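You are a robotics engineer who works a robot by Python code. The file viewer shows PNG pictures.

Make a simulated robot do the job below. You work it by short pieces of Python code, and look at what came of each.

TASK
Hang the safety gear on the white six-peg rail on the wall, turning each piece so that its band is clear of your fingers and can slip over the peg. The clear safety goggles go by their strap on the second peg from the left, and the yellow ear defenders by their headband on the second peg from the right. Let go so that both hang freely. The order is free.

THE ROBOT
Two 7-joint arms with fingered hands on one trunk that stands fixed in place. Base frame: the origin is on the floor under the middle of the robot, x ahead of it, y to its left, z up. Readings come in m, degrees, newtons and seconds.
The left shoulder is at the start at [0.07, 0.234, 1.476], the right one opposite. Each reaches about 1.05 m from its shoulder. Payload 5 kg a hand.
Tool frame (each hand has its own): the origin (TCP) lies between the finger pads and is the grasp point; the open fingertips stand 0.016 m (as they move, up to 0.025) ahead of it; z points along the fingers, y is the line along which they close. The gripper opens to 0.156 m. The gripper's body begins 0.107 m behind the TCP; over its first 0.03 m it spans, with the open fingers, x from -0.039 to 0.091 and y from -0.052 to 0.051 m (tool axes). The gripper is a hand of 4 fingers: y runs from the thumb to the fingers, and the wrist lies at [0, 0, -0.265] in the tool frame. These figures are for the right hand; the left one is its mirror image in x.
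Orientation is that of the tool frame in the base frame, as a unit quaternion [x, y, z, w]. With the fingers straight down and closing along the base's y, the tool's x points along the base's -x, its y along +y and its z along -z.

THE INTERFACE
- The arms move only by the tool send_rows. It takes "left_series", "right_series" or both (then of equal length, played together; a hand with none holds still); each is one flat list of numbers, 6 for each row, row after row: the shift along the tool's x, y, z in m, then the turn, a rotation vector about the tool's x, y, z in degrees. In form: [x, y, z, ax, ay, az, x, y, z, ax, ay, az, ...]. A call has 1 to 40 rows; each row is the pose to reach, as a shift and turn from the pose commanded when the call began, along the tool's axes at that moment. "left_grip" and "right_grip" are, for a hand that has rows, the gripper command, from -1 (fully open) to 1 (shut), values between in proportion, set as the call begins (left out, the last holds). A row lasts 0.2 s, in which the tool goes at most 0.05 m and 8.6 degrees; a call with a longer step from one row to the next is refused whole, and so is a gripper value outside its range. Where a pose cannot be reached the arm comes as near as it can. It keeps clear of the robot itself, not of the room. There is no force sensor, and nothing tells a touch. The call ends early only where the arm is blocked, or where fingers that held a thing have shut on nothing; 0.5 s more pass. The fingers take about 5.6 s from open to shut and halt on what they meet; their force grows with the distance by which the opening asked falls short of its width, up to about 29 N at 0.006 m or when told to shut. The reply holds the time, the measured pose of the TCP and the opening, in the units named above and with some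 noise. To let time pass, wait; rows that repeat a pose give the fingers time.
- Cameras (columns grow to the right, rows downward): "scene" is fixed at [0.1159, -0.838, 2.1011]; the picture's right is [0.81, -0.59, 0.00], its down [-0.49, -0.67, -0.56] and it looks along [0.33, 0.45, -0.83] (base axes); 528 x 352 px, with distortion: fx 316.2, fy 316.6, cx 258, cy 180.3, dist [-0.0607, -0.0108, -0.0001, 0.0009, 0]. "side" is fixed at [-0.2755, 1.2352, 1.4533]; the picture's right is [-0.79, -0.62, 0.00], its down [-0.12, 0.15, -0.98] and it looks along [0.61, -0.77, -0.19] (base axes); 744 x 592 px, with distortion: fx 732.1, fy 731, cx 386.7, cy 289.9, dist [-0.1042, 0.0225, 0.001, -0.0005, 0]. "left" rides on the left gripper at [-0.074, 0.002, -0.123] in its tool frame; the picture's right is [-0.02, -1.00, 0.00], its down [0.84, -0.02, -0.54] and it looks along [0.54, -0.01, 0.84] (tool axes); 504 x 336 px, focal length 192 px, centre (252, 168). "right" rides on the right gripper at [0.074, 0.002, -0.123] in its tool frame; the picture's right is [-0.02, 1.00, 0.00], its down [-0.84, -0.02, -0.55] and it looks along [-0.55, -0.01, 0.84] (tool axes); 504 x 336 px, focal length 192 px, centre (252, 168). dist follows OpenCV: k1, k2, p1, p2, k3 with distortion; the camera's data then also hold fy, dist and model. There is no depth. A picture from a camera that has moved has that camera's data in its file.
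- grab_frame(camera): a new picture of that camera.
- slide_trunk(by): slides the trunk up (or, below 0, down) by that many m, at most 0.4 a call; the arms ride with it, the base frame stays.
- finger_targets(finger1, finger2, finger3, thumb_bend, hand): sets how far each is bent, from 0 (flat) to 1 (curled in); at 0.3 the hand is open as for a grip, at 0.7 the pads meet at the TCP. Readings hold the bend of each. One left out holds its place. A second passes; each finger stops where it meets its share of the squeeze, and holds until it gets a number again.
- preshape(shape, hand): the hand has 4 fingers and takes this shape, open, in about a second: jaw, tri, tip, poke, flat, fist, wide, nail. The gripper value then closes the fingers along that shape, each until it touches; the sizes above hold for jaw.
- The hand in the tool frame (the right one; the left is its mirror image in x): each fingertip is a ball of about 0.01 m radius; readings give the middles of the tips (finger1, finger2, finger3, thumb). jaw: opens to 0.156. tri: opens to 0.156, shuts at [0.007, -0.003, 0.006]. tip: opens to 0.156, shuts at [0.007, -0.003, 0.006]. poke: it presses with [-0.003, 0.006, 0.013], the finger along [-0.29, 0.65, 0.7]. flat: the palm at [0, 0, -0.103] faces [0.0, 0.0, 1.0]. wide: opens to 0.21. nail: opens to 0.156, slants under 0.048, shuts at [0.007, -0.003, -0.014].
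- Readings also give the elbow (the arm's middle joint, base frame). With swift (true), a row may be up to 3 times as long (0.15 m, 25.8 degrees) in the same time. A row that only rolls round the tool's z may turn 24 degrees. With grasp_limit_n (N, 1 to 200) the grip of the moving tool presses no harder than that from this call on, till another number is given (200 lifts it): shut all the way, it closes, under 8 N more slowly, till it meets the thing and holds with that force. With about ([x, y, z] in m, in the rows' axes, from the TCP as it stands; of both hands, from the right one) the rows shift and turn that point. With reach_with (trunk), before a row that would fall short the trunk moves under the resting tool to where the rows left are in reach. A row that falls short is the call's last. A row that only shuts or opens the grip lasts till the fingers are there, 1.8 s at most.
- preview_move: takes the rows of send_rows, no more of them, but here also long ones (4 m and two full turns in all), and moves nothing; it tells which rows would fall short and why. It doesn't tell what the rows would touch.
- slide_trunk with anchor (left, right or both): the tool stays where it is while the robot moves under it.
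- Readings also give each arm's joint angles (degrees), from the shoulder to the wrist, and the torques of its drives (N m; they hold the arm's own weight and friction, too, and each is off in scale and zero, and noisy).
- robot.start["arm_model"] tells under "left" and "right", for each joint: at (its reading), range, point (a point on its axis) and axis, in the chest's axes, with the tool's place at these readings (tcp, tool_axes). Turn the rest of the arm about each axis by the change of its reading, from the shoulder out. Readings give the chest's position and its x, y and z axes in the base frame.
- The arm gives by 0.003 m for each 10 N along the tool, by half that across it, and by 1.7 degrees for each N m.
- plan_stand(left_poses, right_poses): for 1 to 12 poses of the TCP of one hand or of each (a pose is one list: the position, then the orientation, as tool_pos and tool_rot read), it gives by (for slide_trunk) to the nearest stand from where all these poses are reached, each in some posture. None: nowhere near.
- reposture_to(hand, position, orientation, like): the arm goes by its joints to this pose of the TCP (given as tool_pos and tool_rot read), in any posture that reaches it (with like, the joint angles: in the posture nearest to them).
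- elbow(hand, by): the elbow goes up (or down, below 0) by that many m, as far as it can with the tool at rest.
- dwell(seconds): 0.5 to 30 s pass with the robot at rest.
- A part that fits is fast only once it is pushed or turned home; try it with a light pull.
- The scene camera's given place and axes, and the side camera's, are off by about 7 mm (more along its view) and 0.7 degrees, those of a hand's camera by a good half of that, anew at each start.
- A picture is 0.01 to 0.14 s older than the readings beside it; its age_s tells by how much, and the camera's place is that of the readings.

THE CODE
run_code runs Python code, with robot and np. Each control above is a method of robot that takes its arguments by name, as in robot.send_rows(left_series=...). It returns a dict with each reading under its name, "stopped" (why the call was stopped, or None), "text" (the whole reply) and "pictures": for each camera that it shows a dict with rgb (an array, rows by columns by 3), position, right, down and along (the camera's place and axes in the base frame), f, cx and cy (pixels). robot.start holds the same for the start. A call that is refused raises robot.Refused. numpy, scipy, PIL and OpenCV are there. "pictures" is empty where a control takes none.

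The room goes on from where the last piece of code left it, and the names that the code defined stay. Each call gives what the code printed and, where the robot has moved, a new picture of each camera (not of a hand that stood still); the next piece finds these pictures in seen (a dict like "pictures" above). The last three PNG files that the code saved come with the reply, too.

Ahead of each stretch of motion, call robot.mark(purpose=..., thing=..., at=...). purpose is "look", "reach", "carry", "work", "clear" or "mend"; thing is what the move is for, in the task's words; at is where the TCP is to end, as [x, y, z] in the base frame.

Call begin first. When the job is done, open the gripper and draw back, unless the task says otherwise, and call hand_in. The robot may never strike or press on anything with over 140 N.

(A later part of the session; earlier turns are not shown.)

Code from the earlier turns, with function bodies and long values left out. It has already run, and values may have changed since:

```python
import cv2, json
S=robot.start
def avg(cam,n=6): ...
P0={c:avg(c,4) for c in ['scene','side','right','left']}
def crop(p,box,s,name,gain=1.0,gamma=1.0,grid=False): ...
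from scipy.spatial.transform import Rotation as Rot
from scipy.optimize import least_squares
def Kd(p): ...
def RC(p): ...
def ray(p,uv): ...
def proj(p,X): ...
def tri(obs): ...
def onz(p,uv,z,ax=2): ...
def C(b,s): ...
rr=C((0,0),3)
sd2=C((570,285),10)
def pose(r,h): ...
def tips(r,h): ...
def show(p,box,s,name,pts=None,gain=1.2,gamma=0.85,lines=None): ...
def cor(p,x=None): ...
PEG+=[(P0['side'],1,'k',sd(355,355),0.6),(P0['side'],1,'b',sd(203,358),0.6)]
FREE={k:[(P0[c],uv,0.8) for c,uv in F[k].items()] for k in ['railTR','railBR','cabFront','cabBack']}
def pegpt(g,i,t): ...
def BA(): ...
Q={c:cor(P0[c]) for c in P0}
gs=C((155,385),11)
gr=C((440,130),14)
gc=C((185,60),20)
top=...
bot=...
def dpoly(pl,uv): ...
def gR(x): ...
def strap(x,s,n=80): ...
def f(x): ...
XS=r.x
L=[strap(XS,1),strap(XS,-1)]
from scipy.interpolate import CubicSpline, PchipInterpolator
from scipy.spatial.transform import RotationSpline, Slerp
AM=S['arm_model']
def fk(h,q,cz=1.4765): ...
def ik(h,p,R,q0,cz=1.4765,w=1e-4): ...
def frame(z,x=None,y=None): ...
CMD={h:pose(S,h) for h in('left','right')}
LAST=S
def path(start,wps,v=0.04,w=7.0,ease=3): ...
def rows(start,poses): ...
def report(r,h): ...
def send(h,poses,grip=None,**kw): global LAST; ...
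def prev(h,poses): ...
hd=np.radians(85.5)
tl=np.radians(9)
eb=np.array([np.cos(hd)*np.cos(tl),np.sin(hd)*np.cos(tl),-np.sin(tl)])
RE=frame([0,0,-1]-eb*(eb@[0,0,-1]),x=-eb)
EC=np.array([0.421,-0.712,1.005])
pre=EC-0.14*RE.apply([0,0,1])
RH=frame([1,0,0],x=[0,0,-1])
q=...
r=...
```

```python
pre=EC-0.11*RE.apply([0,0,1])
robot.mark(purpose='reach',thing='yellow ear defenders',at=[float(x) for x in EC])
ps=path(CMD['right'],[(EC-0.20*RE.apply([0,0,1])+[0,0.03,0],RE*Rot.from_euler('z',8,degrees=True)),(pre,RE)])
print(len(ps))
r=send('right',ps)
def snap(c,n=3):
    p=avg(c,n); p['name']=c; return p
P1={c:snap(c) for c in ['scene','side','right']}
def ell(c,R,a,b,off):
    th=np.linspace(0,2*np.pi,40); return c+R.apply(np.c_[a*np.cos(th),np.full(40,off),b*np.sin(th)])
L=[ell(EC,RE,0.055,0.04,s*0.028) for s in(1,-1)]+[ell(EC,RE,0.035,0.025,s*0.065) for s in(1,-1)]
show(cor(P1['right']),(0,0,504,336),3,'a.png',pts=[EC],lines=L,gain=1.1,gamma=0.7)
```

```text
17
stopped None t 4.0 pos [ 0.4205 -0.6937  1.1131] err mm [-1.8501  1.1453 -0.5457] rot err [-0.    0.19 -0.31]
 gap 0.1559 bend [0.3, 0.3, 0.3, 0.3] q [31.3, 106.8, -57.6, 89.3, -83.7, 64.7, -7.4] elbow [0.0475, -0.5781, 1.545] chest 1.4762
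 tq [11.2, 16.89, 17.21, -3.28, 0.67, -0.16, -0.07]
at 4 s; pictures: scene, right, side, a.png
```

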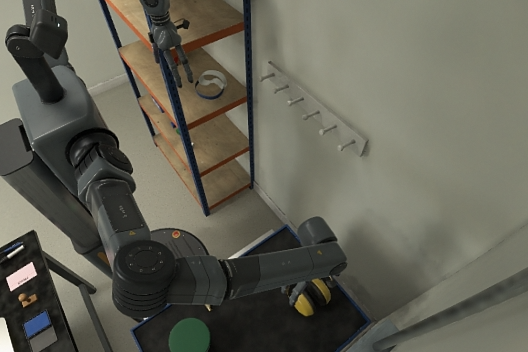

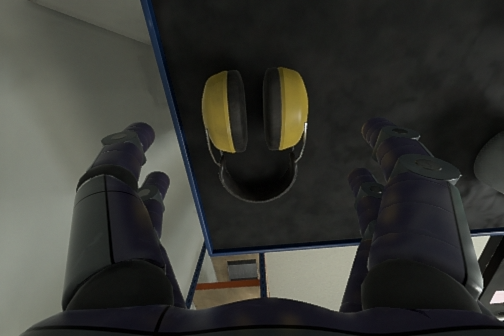

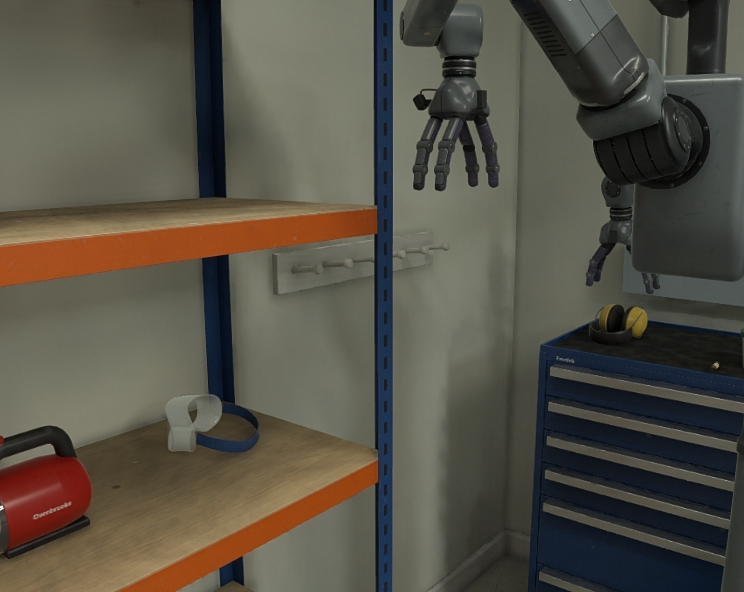

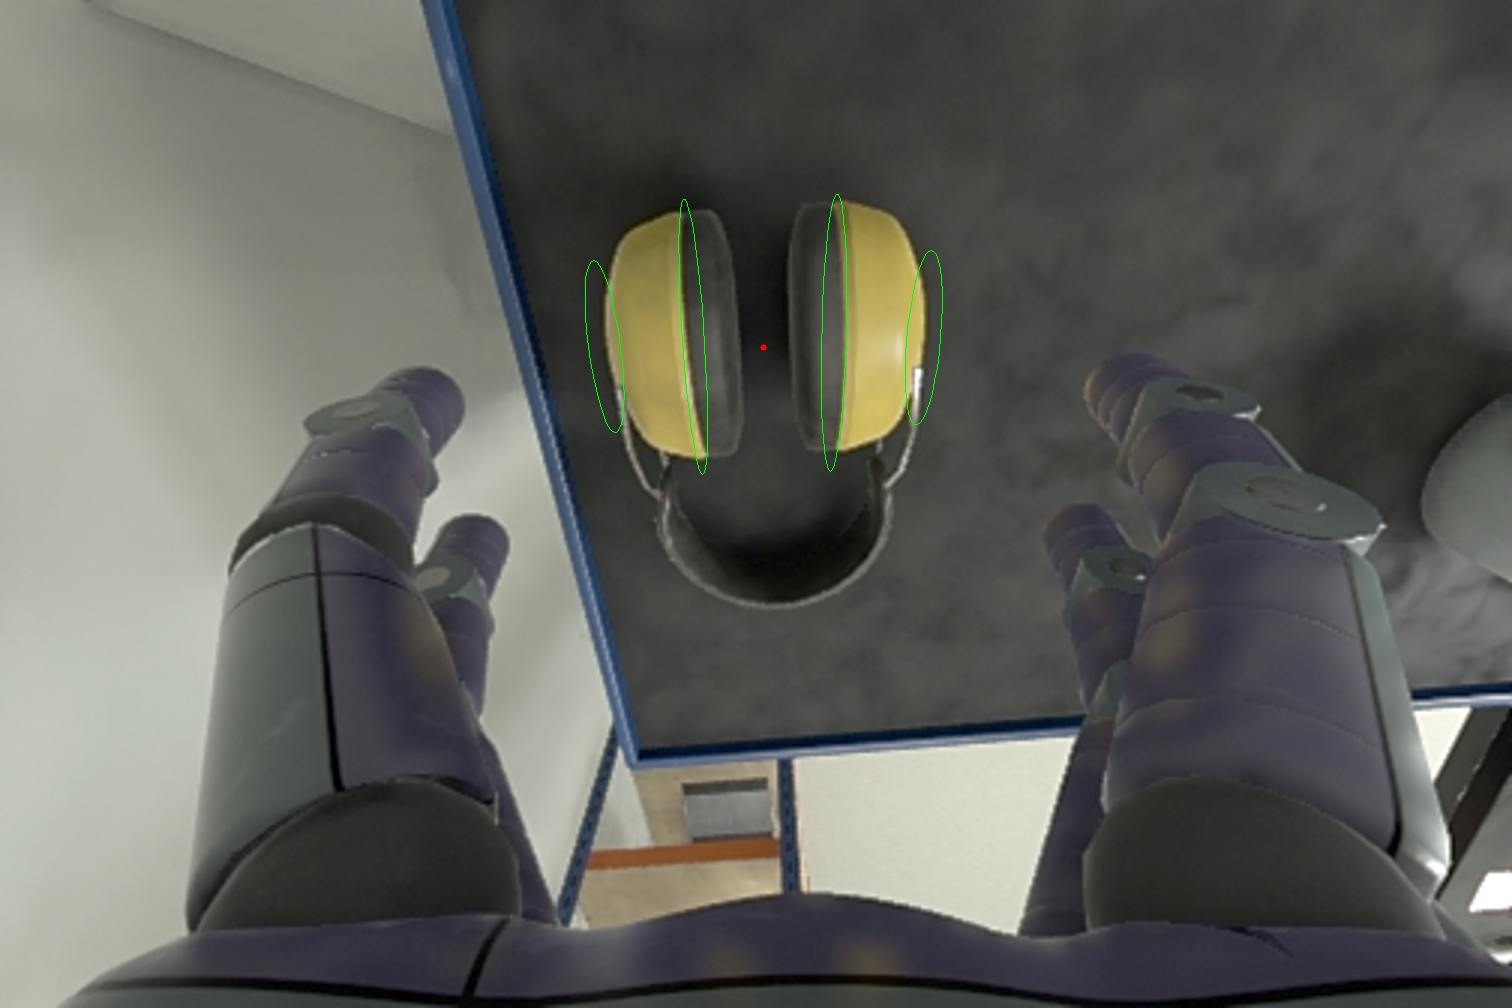

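```python
FREE['cabFront'].append((P1['right'],rr(629,768),1.0))
PEG+=[]
G=BA(); Q={c:cor(P0[c]) for c in P0}; Q1={c:cor(P1[c]) for c in P1}
def ymask(p,box):
    s=4; im=cv2.resize(p['rgb'][box[1]:box[3],box[0]:box[2]],None,fx=s,fy=s,interpolation=cv2.INTER_CUBIC).astype(float)
    m=((im[...,0]-im[...,2]>32)&(im[...,1]>0.7*im[...,0])&(im[...,0]>55)).astype(np.uint8)
    m=cv2.morphologyEx(m,cv2.MORPH_CLOSE,np.ones((7,7)))
    n,lab,st,ce=cv2.connectedComponentsWithStats(m); idx=np.argsort(-st[1:,4])[:2]+1
    return [ (np.argwhere(lab==i)[:,::-1]+0.5)/s+np.array(box[:2]) for i in idx]
V=[(Q['right'],(50,30,165,115)),(Q['scene'],(270,250,345,325)),(Q['side'],(580,290,660,350)),(Q1['right'],(190,50,320,170))]
D=np.c_[np.cos(np.linspace(0,2*np.pi,16,endpoint=False)),np.sin(np.linspace(0,2*np.pi,16,endpoint=False))]
MS=[[(m.mean(0),(m@D.T).max(0)) for m in ymask(p,b)] for p,b in V]
def cups(x):
    R=RE*Rot.from_rotvec(x[3:6]); return [np.concatenate([ell(x[:3],R,x[6]*k,x[7]*k,s*o) for k,o in((1,x[8]),(x[9],x[10]),(0.35,x[11]))]) for s in(1,-1)]
def f(x):
    res=[]
    for (p,b),ms in zip(V,MS):
        for c in cups(x):
            uv=proj(p,c); m=min(ms,key=lambda m:np.linalg.norm(m[0]-uv.mean(0))); res+=list((uv@D.T).max(0)-m[1])
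    return res
r=least_squares(f,np.r_[EC,0,0,0,0.05,0.04,0.028,0.8,0.05,0.062],loss='soft_l1',x_scale=0.01); XE=r.x
print(XE,np.degrees(XE[3:6]),np.sqrt(np.mean(r.fun**2)))
print(tri([(Q1['right'],rr(778,605)),(Q['right'],C((50,30),11)(1082,495)),(Q['scene'],C((270,250),14)(235,200))]))
show(Q1['scene'],(185,60,235,110),20,'a.png',gain=1.4,lines=[strap(XS,1),strap(XS,-1)])
```

```text
scene [ 0.2423 -0.3463 -0.0433] [-0.0026 -0.0024 -0.006 ]
side [ 0.6085 -0.0546  0.0928] [ 0.0001  0.0017 -0.005 ]
right [ 0.1007 -0.1074 -0.2822] [-0.0055 -0.0013 -0.0038]
left [ 0.0124  0.2143 -0.0549] [-0.0011 -0.      0.0001]
peg [ 0.8061  0.0003  1.2097  0.8811 -0.      1.2004  0.0996] rms 0.5831813965735522 2.499119682911086
railTR [ 0.8846 -0.4459  1.2409]
railBR [ 0.8833 -0.4484  1.1516]
cabFront [ 0.537  -0.4412  0.9681]
cabBack [ 0.5384 -0.8945  0.9693]
postfoot [0.4847 0.3026 0.    ]
postfoot2 [0.4539 0.3039 0.0002]
estop [0.1904 0.1652 0.266 ]
[ 0.4204 -0.7126  1.0037 -0.0145  0.0296 -0.0423  0.0501  0.0351  0.0311  0.864   0.0513  0.063 ] [-0.8316  1.6943 -2.4243] 1.6756702385619728
(array([ 0.4278, -0.575 ,  0.9916]), [array([-0.8,  0.7]), array([ 0. , -0.5]), array([0.1, 0.3])])
at 4 s; pictures: a.png
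```

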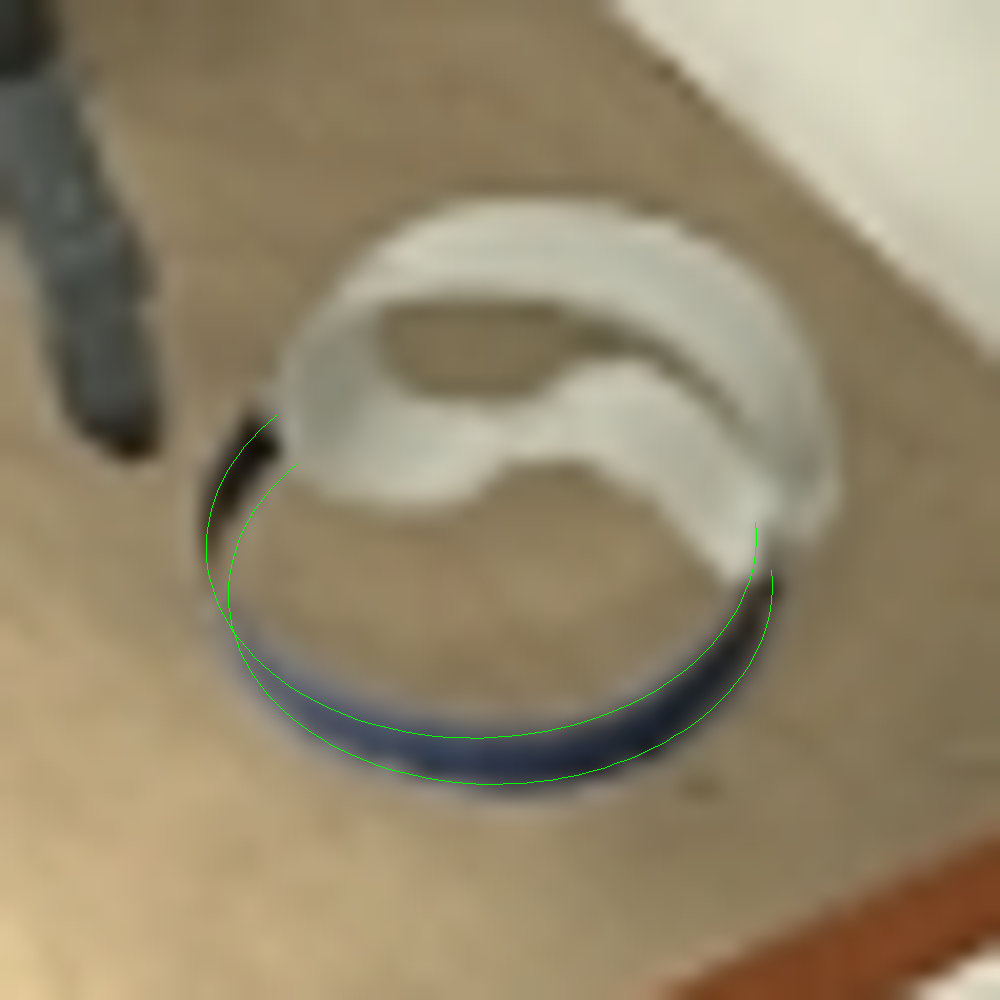

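```python
hd=np.radians(86.3); tl=np.radians(10)
eb=np.array([np.cos(hd)*np.cos(tl),np.sin(hd)*np.cos(tl),-np.sin(tl)])
RE=frame([0,0,-1]-eb*(eb@[0,0,-1]),x=-eb)
EG=np.array([0.4208,-0.7115,1.004])
robot.mark(purpose='reach',thing='yellow ear defenders',at=[float(x) for x in EG])
r=send('right',path(CMD['right'],[(EG,RE)],v=0.03,ease=2))
r=send('right',[CMD['right']],grip=1.0,grasp_limit_n=22)
print(r['right_fingertips'])
P2={c:snap(c) for c in ['side','right']}
show(cor(P2['right']),(0,0,504,336),3,'a.png',gain=1.1,gamma=0.7)
show(cor(P2['side']),(560,260,690,370),8,'b.png',gain=1.3,gamma=0.7)
```

```text
stopped None t 5.5 pos [ 0.4215 -0.7088  1.0062] err mm [0.7 2.7 2.2] rot err [ 0.34  0.05 -0.21]
 gap 0.1559 bend [0.3, 0.3, 0.3, 0.3] q [26.7, 97.2, -61.3, 80.7, -87.5, 55.7, -8.5] elbow [0.0772, -0.5858, 1.497] chest 1.4762
 tq [11.34, 17.86, 15.66, -2.74, 0.6, -0.1, -0.09]
stopped None t 11.0 pos [ 0.4216 -0.7089  1.0061] err mm [0.8 2.6 2.1] rot err [ 0.42 -0.03 -0.2 ]
 gap 0.0882 bend [0.68, 0.55, 0.34, 0.41] q [26.7, 97.2, -61.3, 80.7, -87.5, 55.7, -8.5] elbow [0.0772, -0.5858, 1.497] chest 1.4762
 tq [11.8, 17.59, 15.98, -2.91, 0.71, -0.11, -0.11]
[[0.0217, 0.0133, 0.0067], [-0.0219, 0.0387, 0.0069], [-0.0221, -0.0813, 0.0056], [0.022, -0.0741, 0.0074]]
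at 12 s; pictures: scene, right, side, a.png, b.png
```

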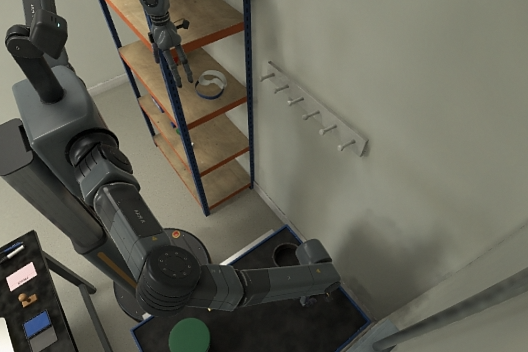

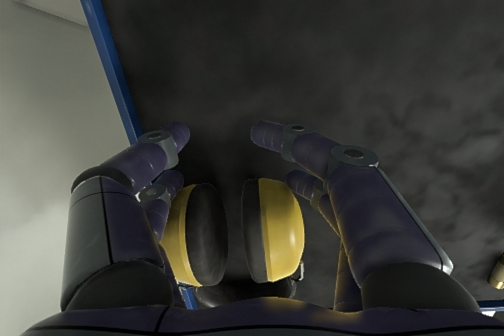

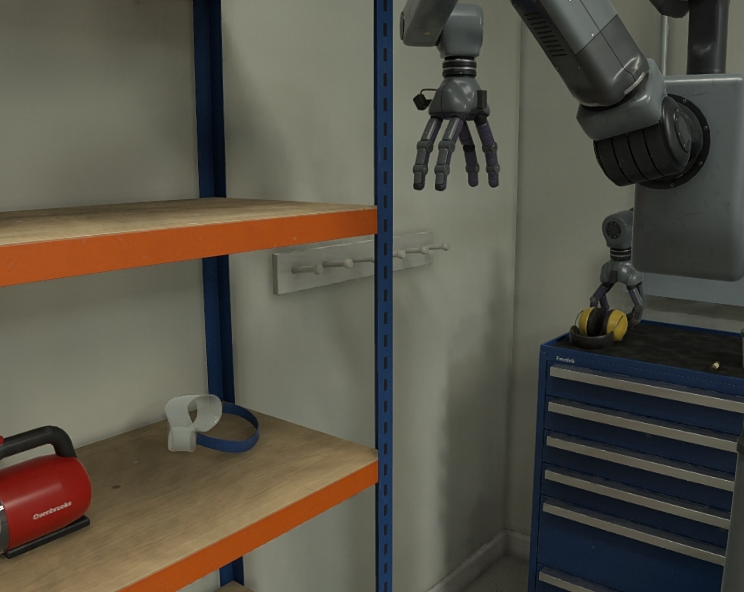

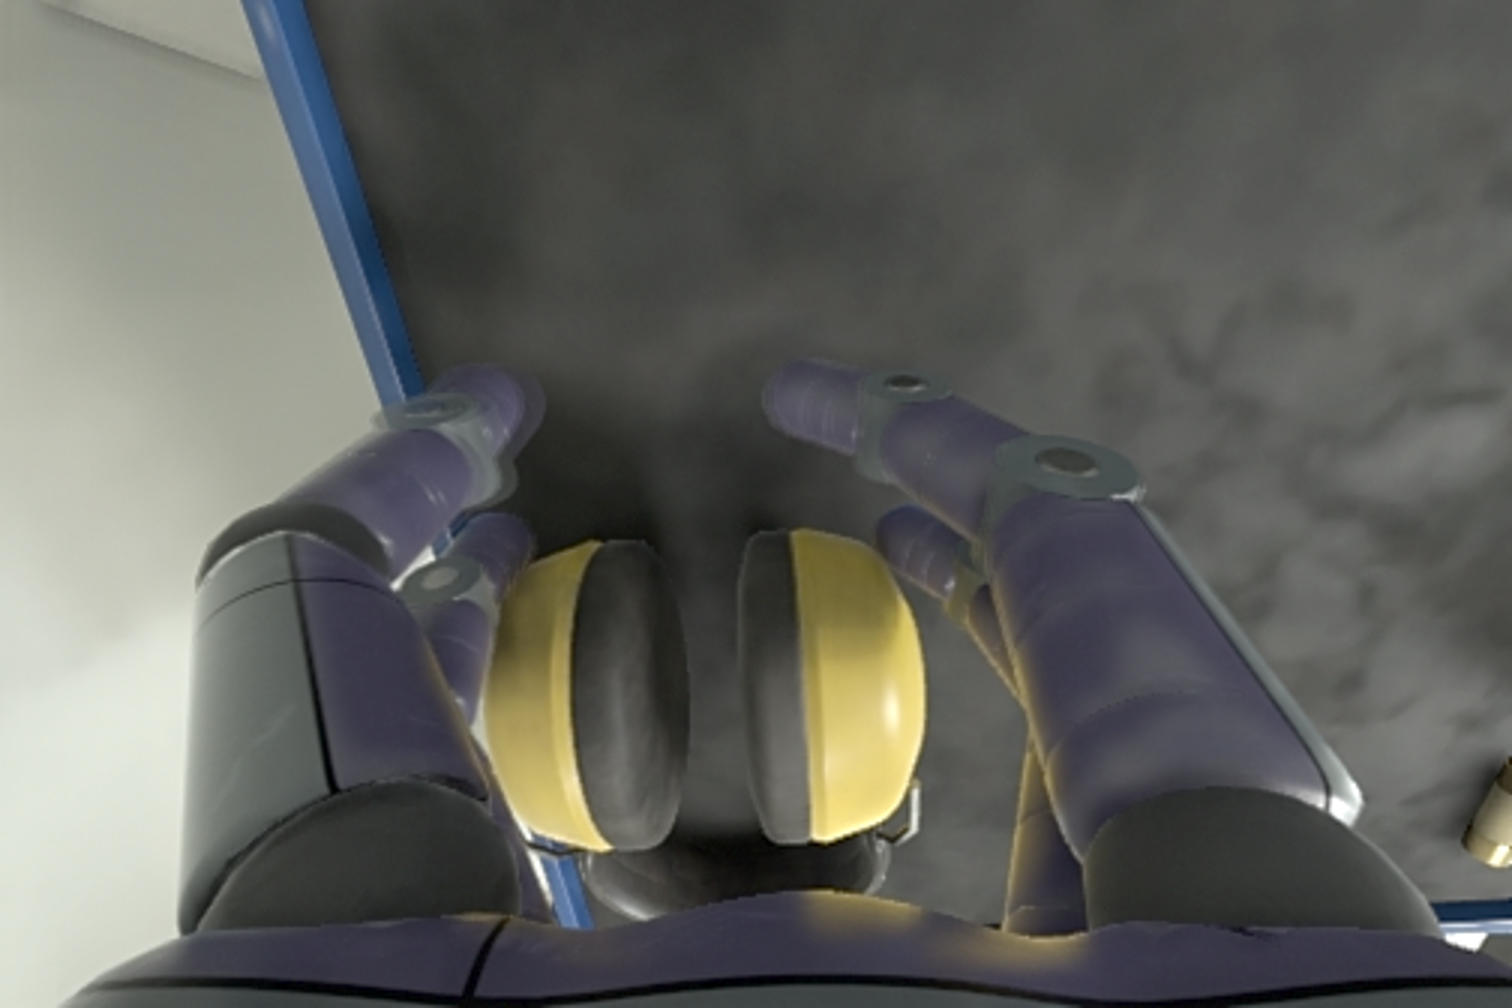

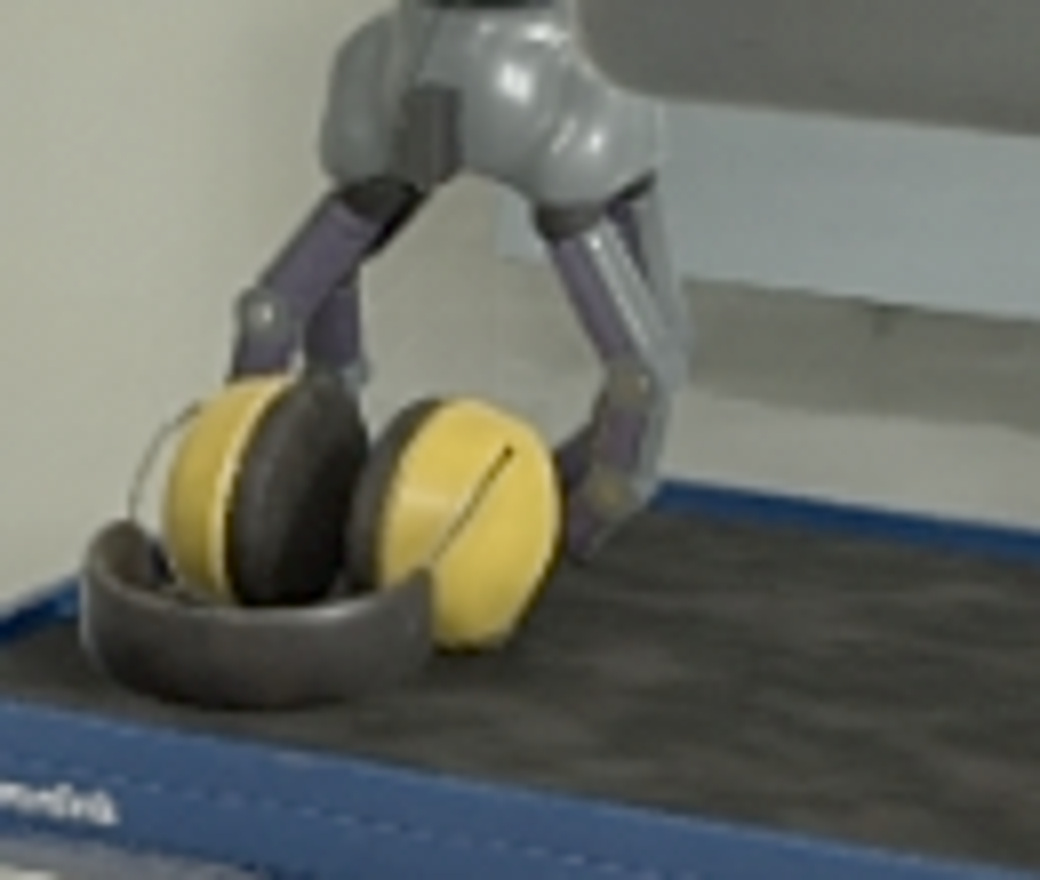

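```python
print(LAST['text'])
r=robot.grab_frame(camera='right'); print(r['text'])
P3={c:snap(c) for c in ['side','right','scene']}
show(cor(P3['right']),(100,90,400,336),5,'a.png',gain=1.1,gamma=0.7)
show(cor(P3['side']),(560,260,690,370),8,'b.png',gain=1.3,gamma=0.7)
show(cor(P3['scene']),(250,220,360,330),9,'c.png',gain=1.3,gamma=0.6)
```

```text
clock: 11.0
left_tool_pos: [0.4338, 0.1288, 1.4086]
left_tool_rot: [0.0, 1.0, -0.001, 0.0]
left_finger_gap: 0.1559
left_shape: jaw
left_bend: [0.3, 0.3, 0.3, 0.3]
left_fingertips: [[-0.0222, 0.0881, 0.0066], [0.0225, 0.0881, 0.0062], [0.0219, -0.0875, 0.0056], [-0.0221, -0.0888, 0.0057]]
left_joint angles: [-15.1, 137.7, 35.1, 117.8, -44.0, 78.9, -45.3]
left_joint torques: [13.92, 4.22, 9.18, -7.6, 1.17, 0.0, 0.12]
left_elbow: [0.167, 0.4552, 1.7315]
right_tool_pos: [0.4216, -0.7089, 1.0061]
right_tool_rot: [-0.68, 0.728, -0.057, -0.061]
right_finger_gap: 0.0882
right_shape: jaw
right_bend: [0.68, 0.55, 0.34, 0.41]
right_fingertips: [[0.0217, 0.0133, 0.0067], [-0.0219, 0.0387, 0.0069], [-0.0221, -0.0813, 0.0056], [0.022, -0.0741, 0.0074]]
right_joint angles: [26.7, 97.2, -61.3, 80.7, -87.5, 55.7, -8.5]
right_joint torques: [11.8, 17.59, 15.98, -2.91, 0.71, -0.11, -0.11]
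right_elbow: [0.0772, -0.5858, 1.497]
right joints allow a turn about the tool's z of: [180.0, -160.0]
trunk travel left (down, up): [-0.862, 0.078]
chest position: [-0.0005, -0.0003, 1.4762]
chest axes: [[1.0, 0.0, -0.0001], [0.0, 1.0, 0.0002], [0.0001, -0.0002, 1.0]]
taken
at 15 s; pictures: a.png, b.png, c.png
```

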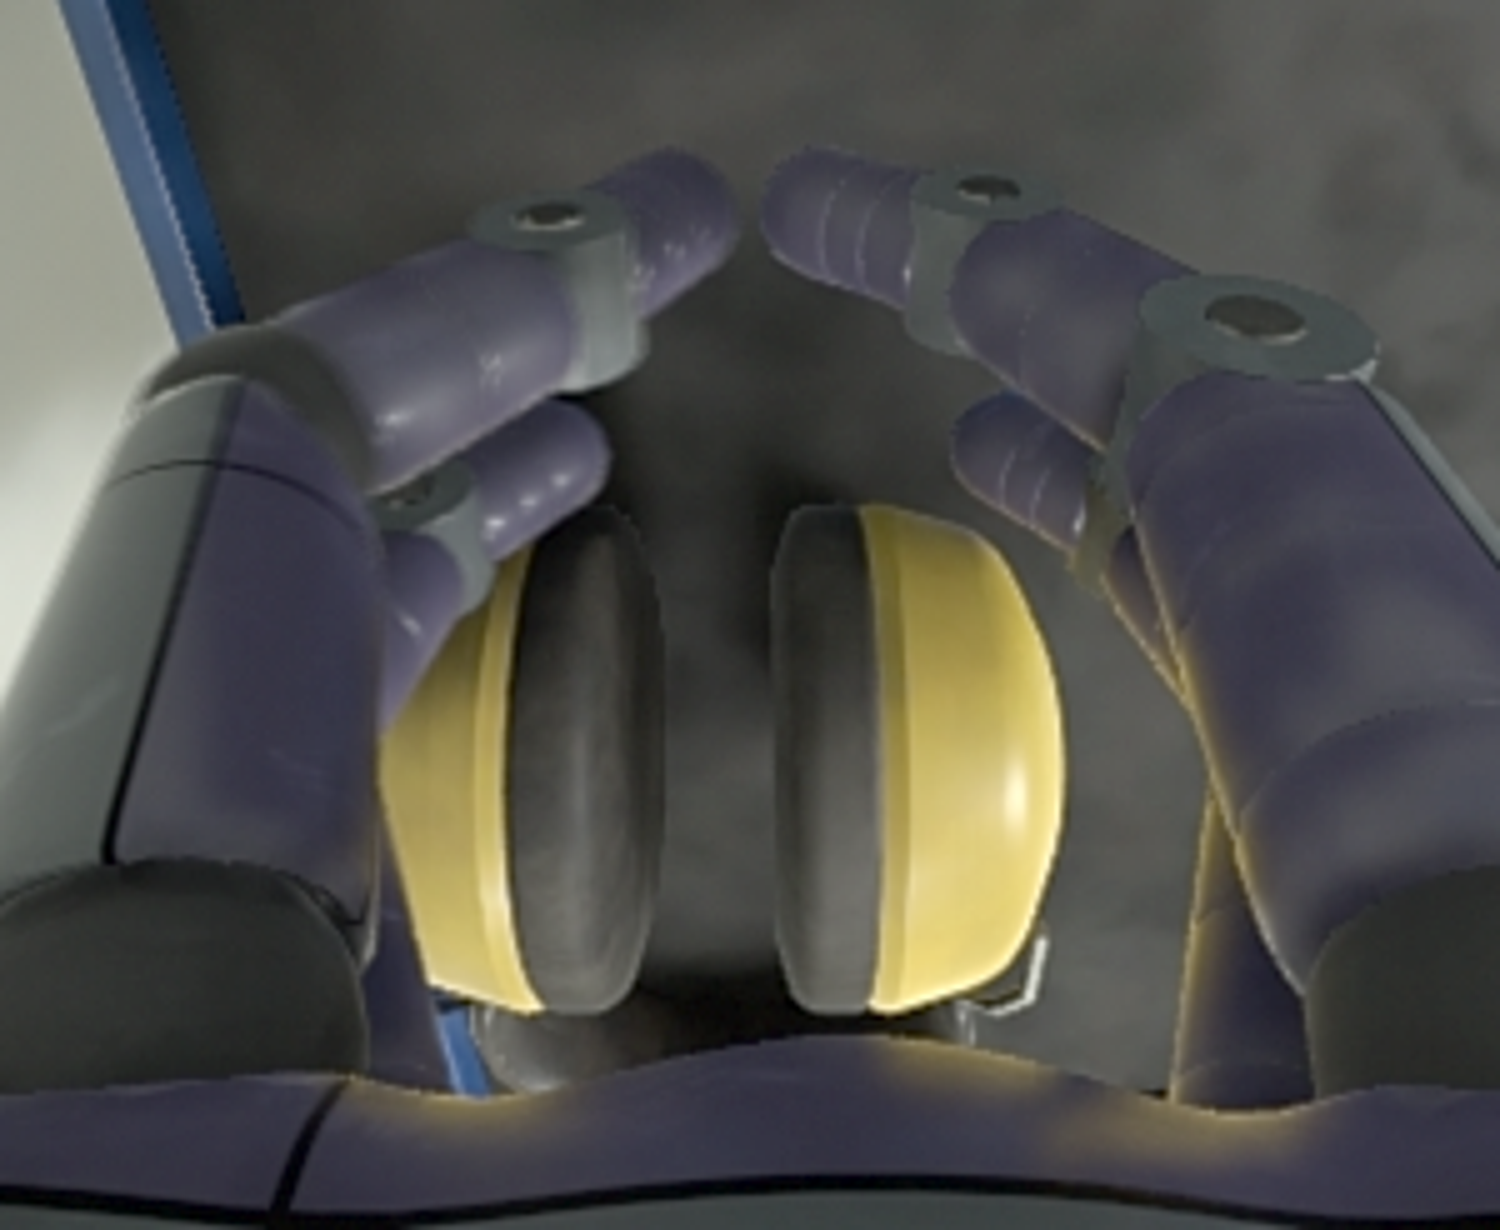

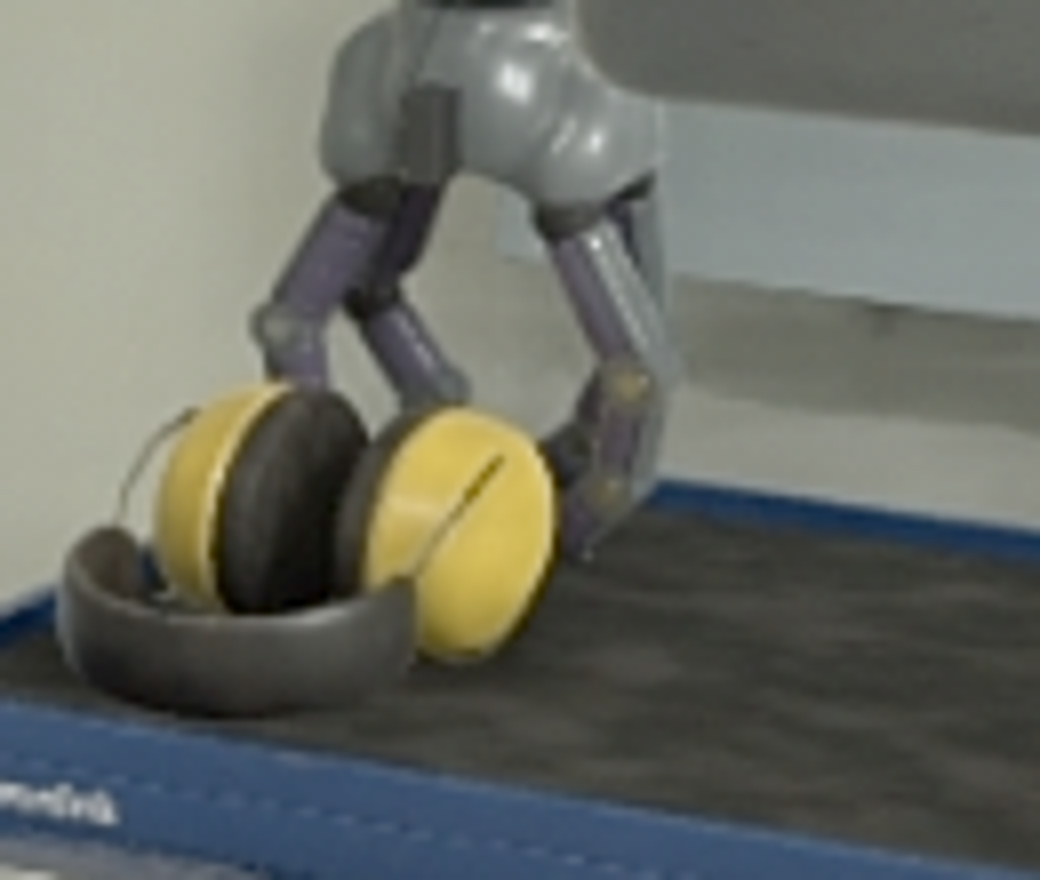

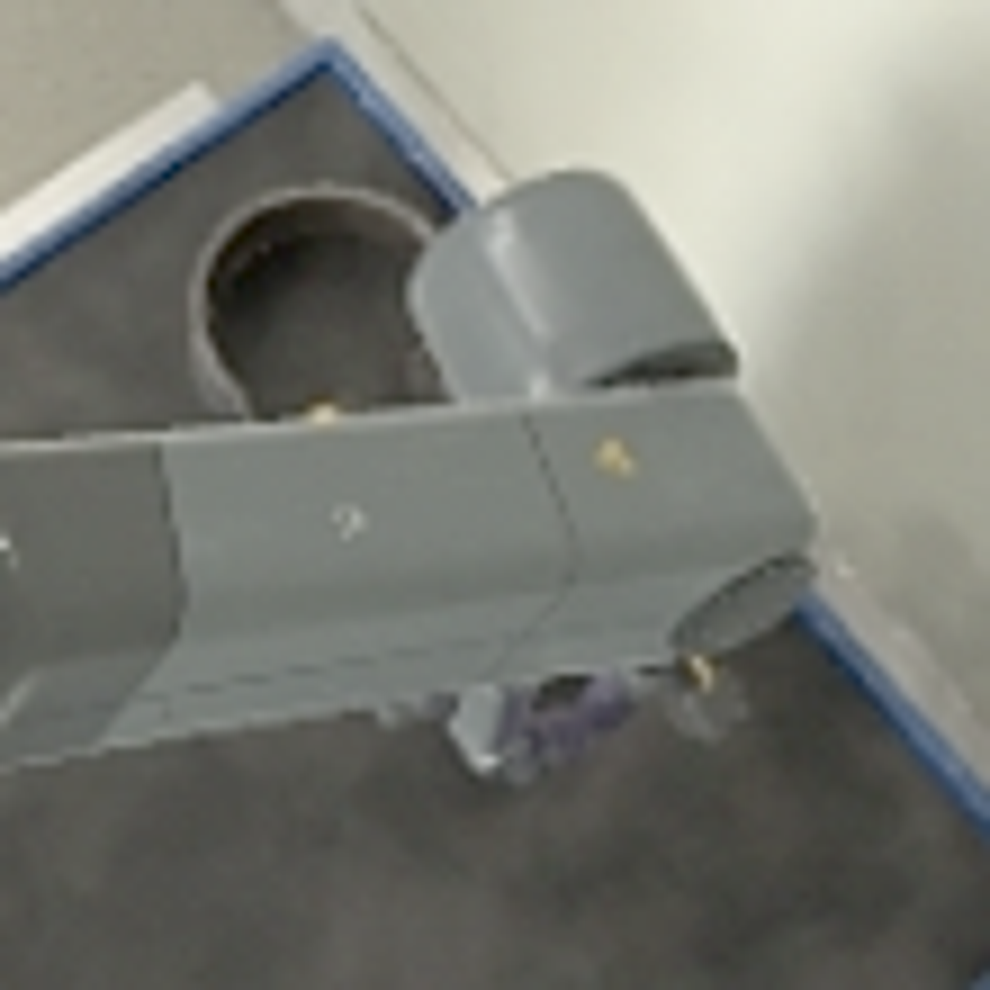

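```python
robot.mark(purpose='mend',thing='yellow ear defenders',at=[float(x) for x in EG])
r=robot.preshape(shape='jaw',hand='right'); report(r,'right'); print(r['right_fingertips'])
```

```text
stopped None t 15.6 pos [ 0.4215 -0.7088  1.006 ] err mm [0.7 2.7 2. ] rot err [ 0.42 -0.03 -0.2 ]
 gap 0.1069 bend [0.42, 0.41, 0.41, 0.43] q [26.7, 97.2, -61.3, 80.7, -87.5, 55.7, -8.5] elbow [0.0772, -0.5858, 1.497] chest 1.4762
 tq [11.65, 17.96, 16.2, -3.02, 0.65, -0.07, -0.11]
[[0.0213, 0.0646, 0.0067], [-0.0225, 0.066, 0.0076], [-0.0222, -0.066, 0.006], [0.0218, -0.0653, 0.0063]]
at 16 s; pictures: scene, right, side
```

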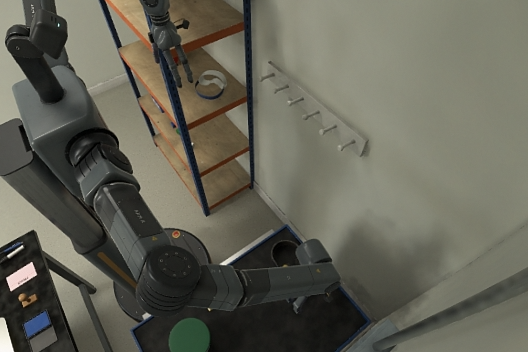

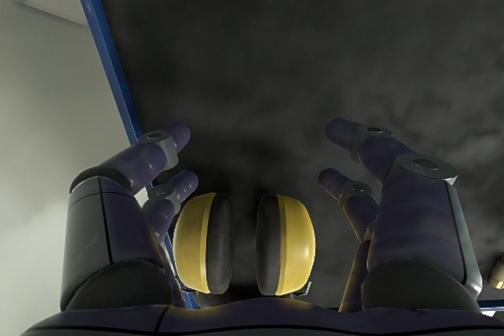

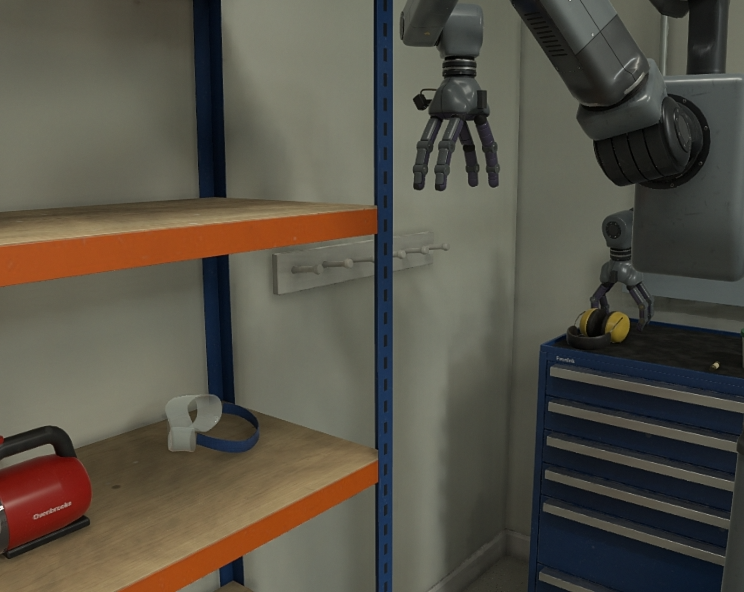

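```python
P3={c:snap(c) for c in ['side','right','scene']}; Q3={c:cor(P3[c]) for c in P3}
def fitcups(V,x0,zfix=True):
    MS=[[(m.mean(0),(m@D.T).max(0)) for m in ymask(p,b)] for p,b in V]
    def f(y):
        x=np.r_[y,XE[6:]]; res=[]
        for (p,b),ms in zip(V,MS):
            for c in cups(x):
                uv=proj(p,c); m=min(ms,key=lambda m:np.linalg.norm(m[0]-uv.mean(0))); res+=list((uv@D.T).max(0)-m[1])
        if zfix: res+=[y[3]/0.003,y[4]/0.003]
        return res
    r=least_squares(f,x0,loss='soft_l1',x_scale=0.01); print(r.x,np.degrees(r.x[3:]),np.sqrt(np.mean(r.fun**2))); return np.r_[r.x,XE[6:]]
X3=fitcups([(Q3['right'],(165,175,325,296)),(Q3['side'],(570,295,640,350))],np.r_[0.435,-0.64,1.003,0,0,0])
show(Q3['right'],(100,90,400,336),5,'a.png',gain=1.1,gamma=0.7,lines=cups(X3))
show(Q3['side'],(560,260,690,370),8,'b.png',gain=1.3,gamma=0.7,lines=cups(X3))
cs=C((250,220),9)
B=np.array([onz(Q3['scene'],cs(*u),0.995) for u in [(215,385),(198,330),(207,265),(245,212),(310,189),(380,200),(430,228)]])
rb=least_squares(lambda c:np.linalg.norm(B[:,:2]-c[:2],axis=1)-c[2],[0.43,-0.55,0.055]); print('band circle now',rb.x)
cs=C((270,250),14)
B=np.array([onz(Q['scene'],cs(*u),0.995) for u in [(175,465),(148,370),(175,265),(235,200),(340,168),(450,195),(530,260)]])
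rb=least_squares(lambda c:np.linalg.norm(B[:,:2]-c[:2],axis=1)-c[2],[0.43,-0.62,0.055]); print('band circle before',rb.x)
```

```text
[ 0.4389 -0.6292  1.0055 -0.0005 -0.0026  0.0608] [-0.027  -0.149   3.4853] 2.8675948298149034
band circle now [ 0.4499 -0.5484  0.0567]
band circle before [ 0.4245 -0.6284  0.0536]
at 16 s; pictures: a.png, b.png
```

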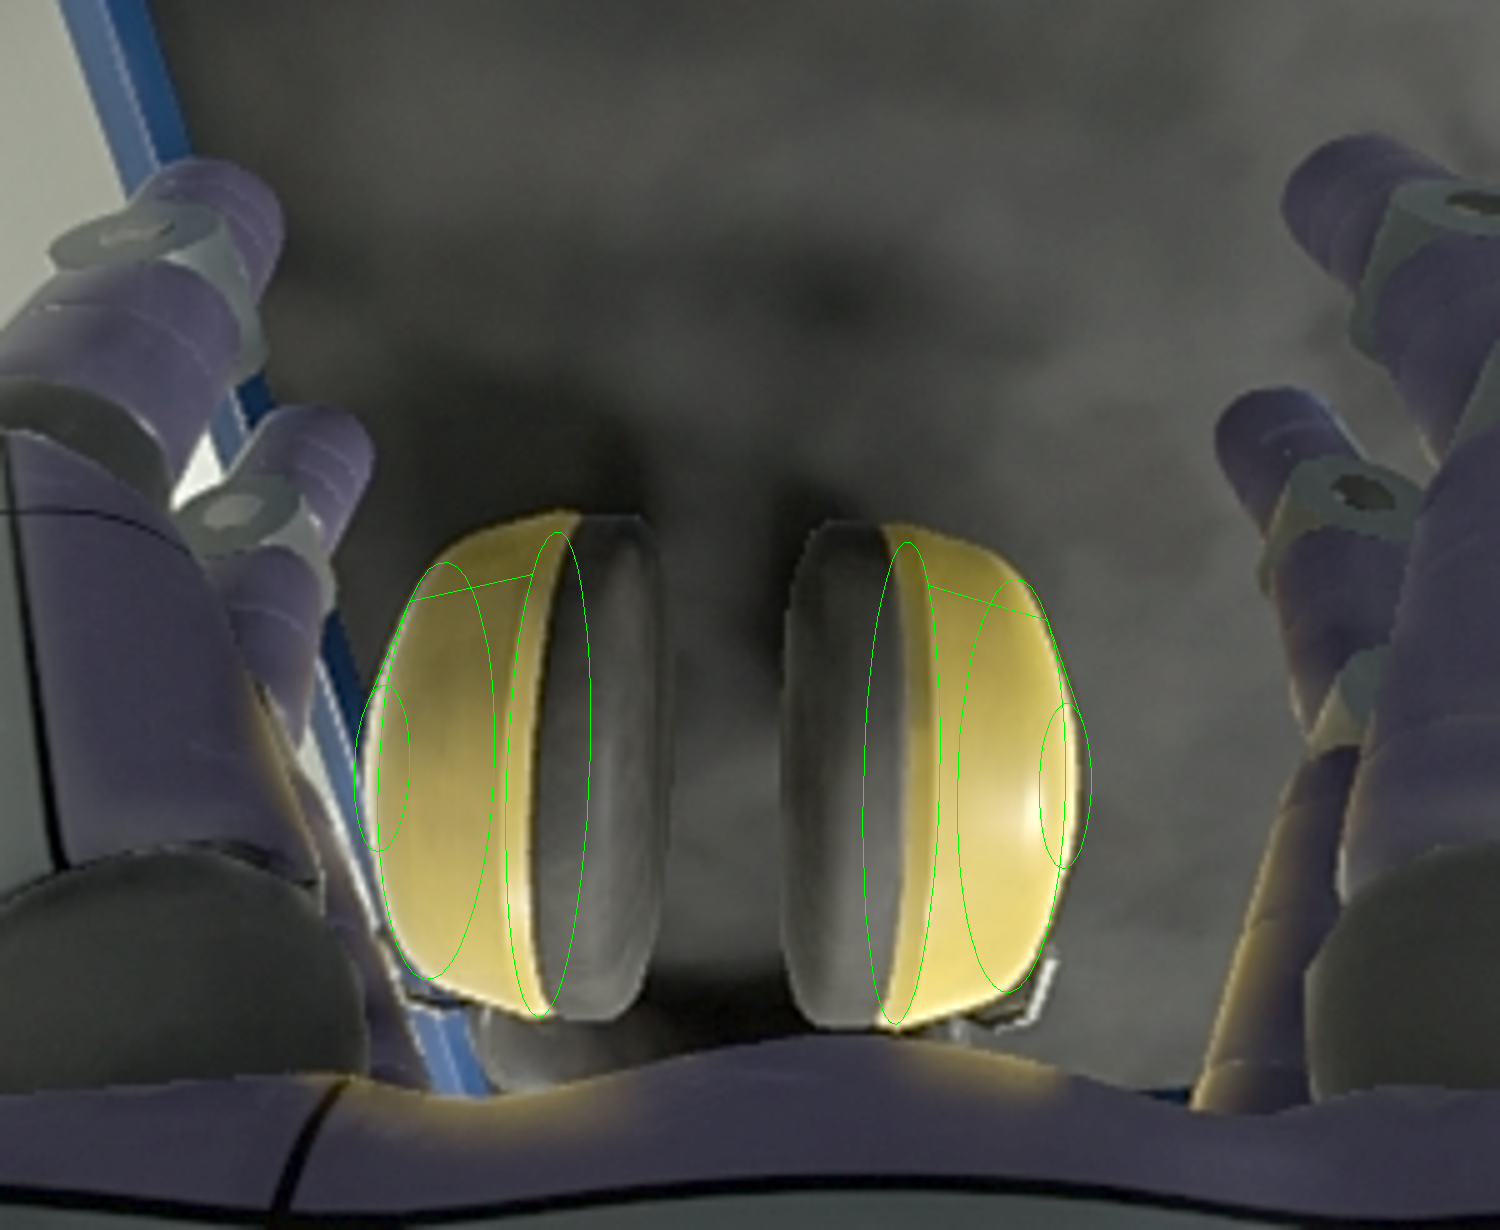

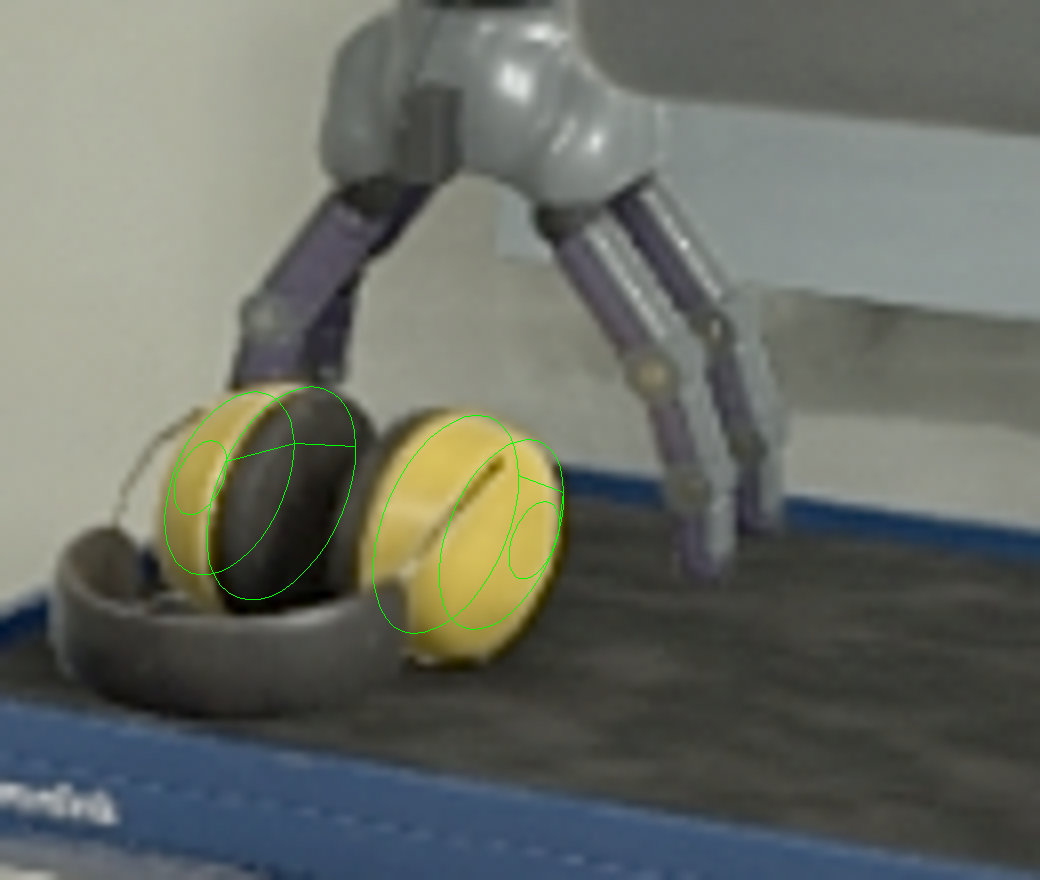

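```python
def Rear(hd,tl):
    eb=np.array([np.cos(hd)*np.cos(tl),np.sin(hd)*np.cos(tl),-np.sin(tl)]); return frame([0,0,-1]-eb*(eb@[0,0,-1]),x=-eb)
def cupm(c,R,sh):
    out=[]
    for s in(1,-1):
        Rs=R*Rot.from_rotvec([0,0,s*sh[7]]); cc=c+R.apply([0,s*sh[2],0])
        out.append([ell(cc,Rs,sh[0]*k,sh[1]*k,s*o) for k,o in((1,0),(sh[3],sh[4]),(0.5,sh[5]),(0.1,sh[6]))])
    return out
def ymask(p,box):
    s=4; im=cv2.resize(p['rgb'][box[1]:box[3],box[0]:box[2]],None,fx=s,fy=s,interpolation=cv2.INTER_CUBIC).astype(float)
    mx=cv2.dilate(im[...,0]*(im[...,0]-im[...,2]>15),np.ones((13,13)))
    m=((im[...,0]-im[...,2]>15)&(im[...,1]>0.7*im[...,0])&(im[...,0]>35)&(im[...,0]>0.55*mx)).astype(np.uint8)
    m=cv2.morphologyEx(m,cv2.MORPH_CLOSE,np.ones((7,7)))
    n,lab,st,ce=cv2.connectedComponentsWithStats(m); idx=np.argsort(-st[1:,4])[:2]+1
    return [ (np.argwhere(lab==i)[:,::-1]+0.5)/s+np.array(box[:2]) for i in idx]
VV=[(0,Q['right'],(50,30,165,115)),(0,Q['scene'],(280,268,335,322)),(0,Q1['right'],(190,50,320,170)),(1,Q3['right'],(170,185,325,297))]
MS=[[(m.mean(0),(m@D.T).max(0)) for m in ymask(p,b)] for k,p,b in VV]
s8=C((560,260),8)
SIL=[(0,Q['side'],0,[sd2(*u) for u in[(665,213),(740,245),(777,330),(760,440),(700,510),(655,525),(590,280),(558,390)]]),(0,Q['side'],1,[sd2(*u) for u in[(430,187),(350,215),(298,320)]]),
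     (1,Q3['side'],0,[s8(*u) for u in[(465,408),(530,438),(558,510),(535,600),(455,660),(390,465),(360,550)]]),(1,Q3['side'],1,[s8(*u) for u in[(280,382),(200,420),(152,520)]])]
from scipy.spatial import ConvexHull
def f(x):
    res=[]; M=[cupm(np.array([x[3*k],x[3*k+1],x[6]]),Rear(x[3*k+2],x[7]),x[8:]) for k in(0,1)]
    for (k,p,b),ms in zip(VV,MS):
        for c in M[k]:
            uv=proj(p,np.concatenate(c)); m=min(ms,key=lambda m:np.linalg.norm(m[0]-uv.mean(0))); o=[mm for mm in ms if mm is not m][0]
            d=m[0]-o[0]; d/=np.linalg.norm(d)
            res+=list(((uv@D.T).max(0)-m[1])[D@d>-0.45])
    for k,p,i,pts in SIL:
        uv=proj(p,np.concatenate(M[k][i])); H=ConvexHull(uv).equations
        res+=[(H[:,:2]@np.array(u)+H[:,2]).max() for u in pts]
    res.append((x[7]-np.radians(11))/0.05)
    return res
r=least_squares(f,[0.4204,-0.7126,1.51,0.439,-0.629,1.45,1.0,0.19,0.052,0.04,0.03,0.85,0.021,0.029,0.032,0],loss='soft_l1',x_scale=0.01); XF=r.x
print(XF,np.degrees(XF[[2,5,7,15]]),np.sqrt(np.mean(r.fun**2)))
M=sum(cupm(np.array([XF[3],XF[4],XF[6]]),Rear(XF[5],XF[7]),XF[8:]),[])
show(Q3['right'],(100,90,400,336),5,'a.png',gain=1.1,gamma=0.7,lines=M)
show(Q3['side'],(560,260,690,370),8,'b.png',gain=1.3,gamma=0.7,lines=M,pts=pose(LAST,'right')[0]+pose(LAST,'right')[1].apply(S['right_fingertips']))
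```

```text
[ 0.4204 -0.713   1.5252  0.4401 -0.6274  1.4521  1.      0.2207  0.0501  0.0407  0.0297  0.8717  0.0229  0.0315  0.0291 -0.0434] [87.3868 83.1977 12.6474 -2.4893] 0.8315501463417219
at 16 s; pictures: a.png, b.png
```

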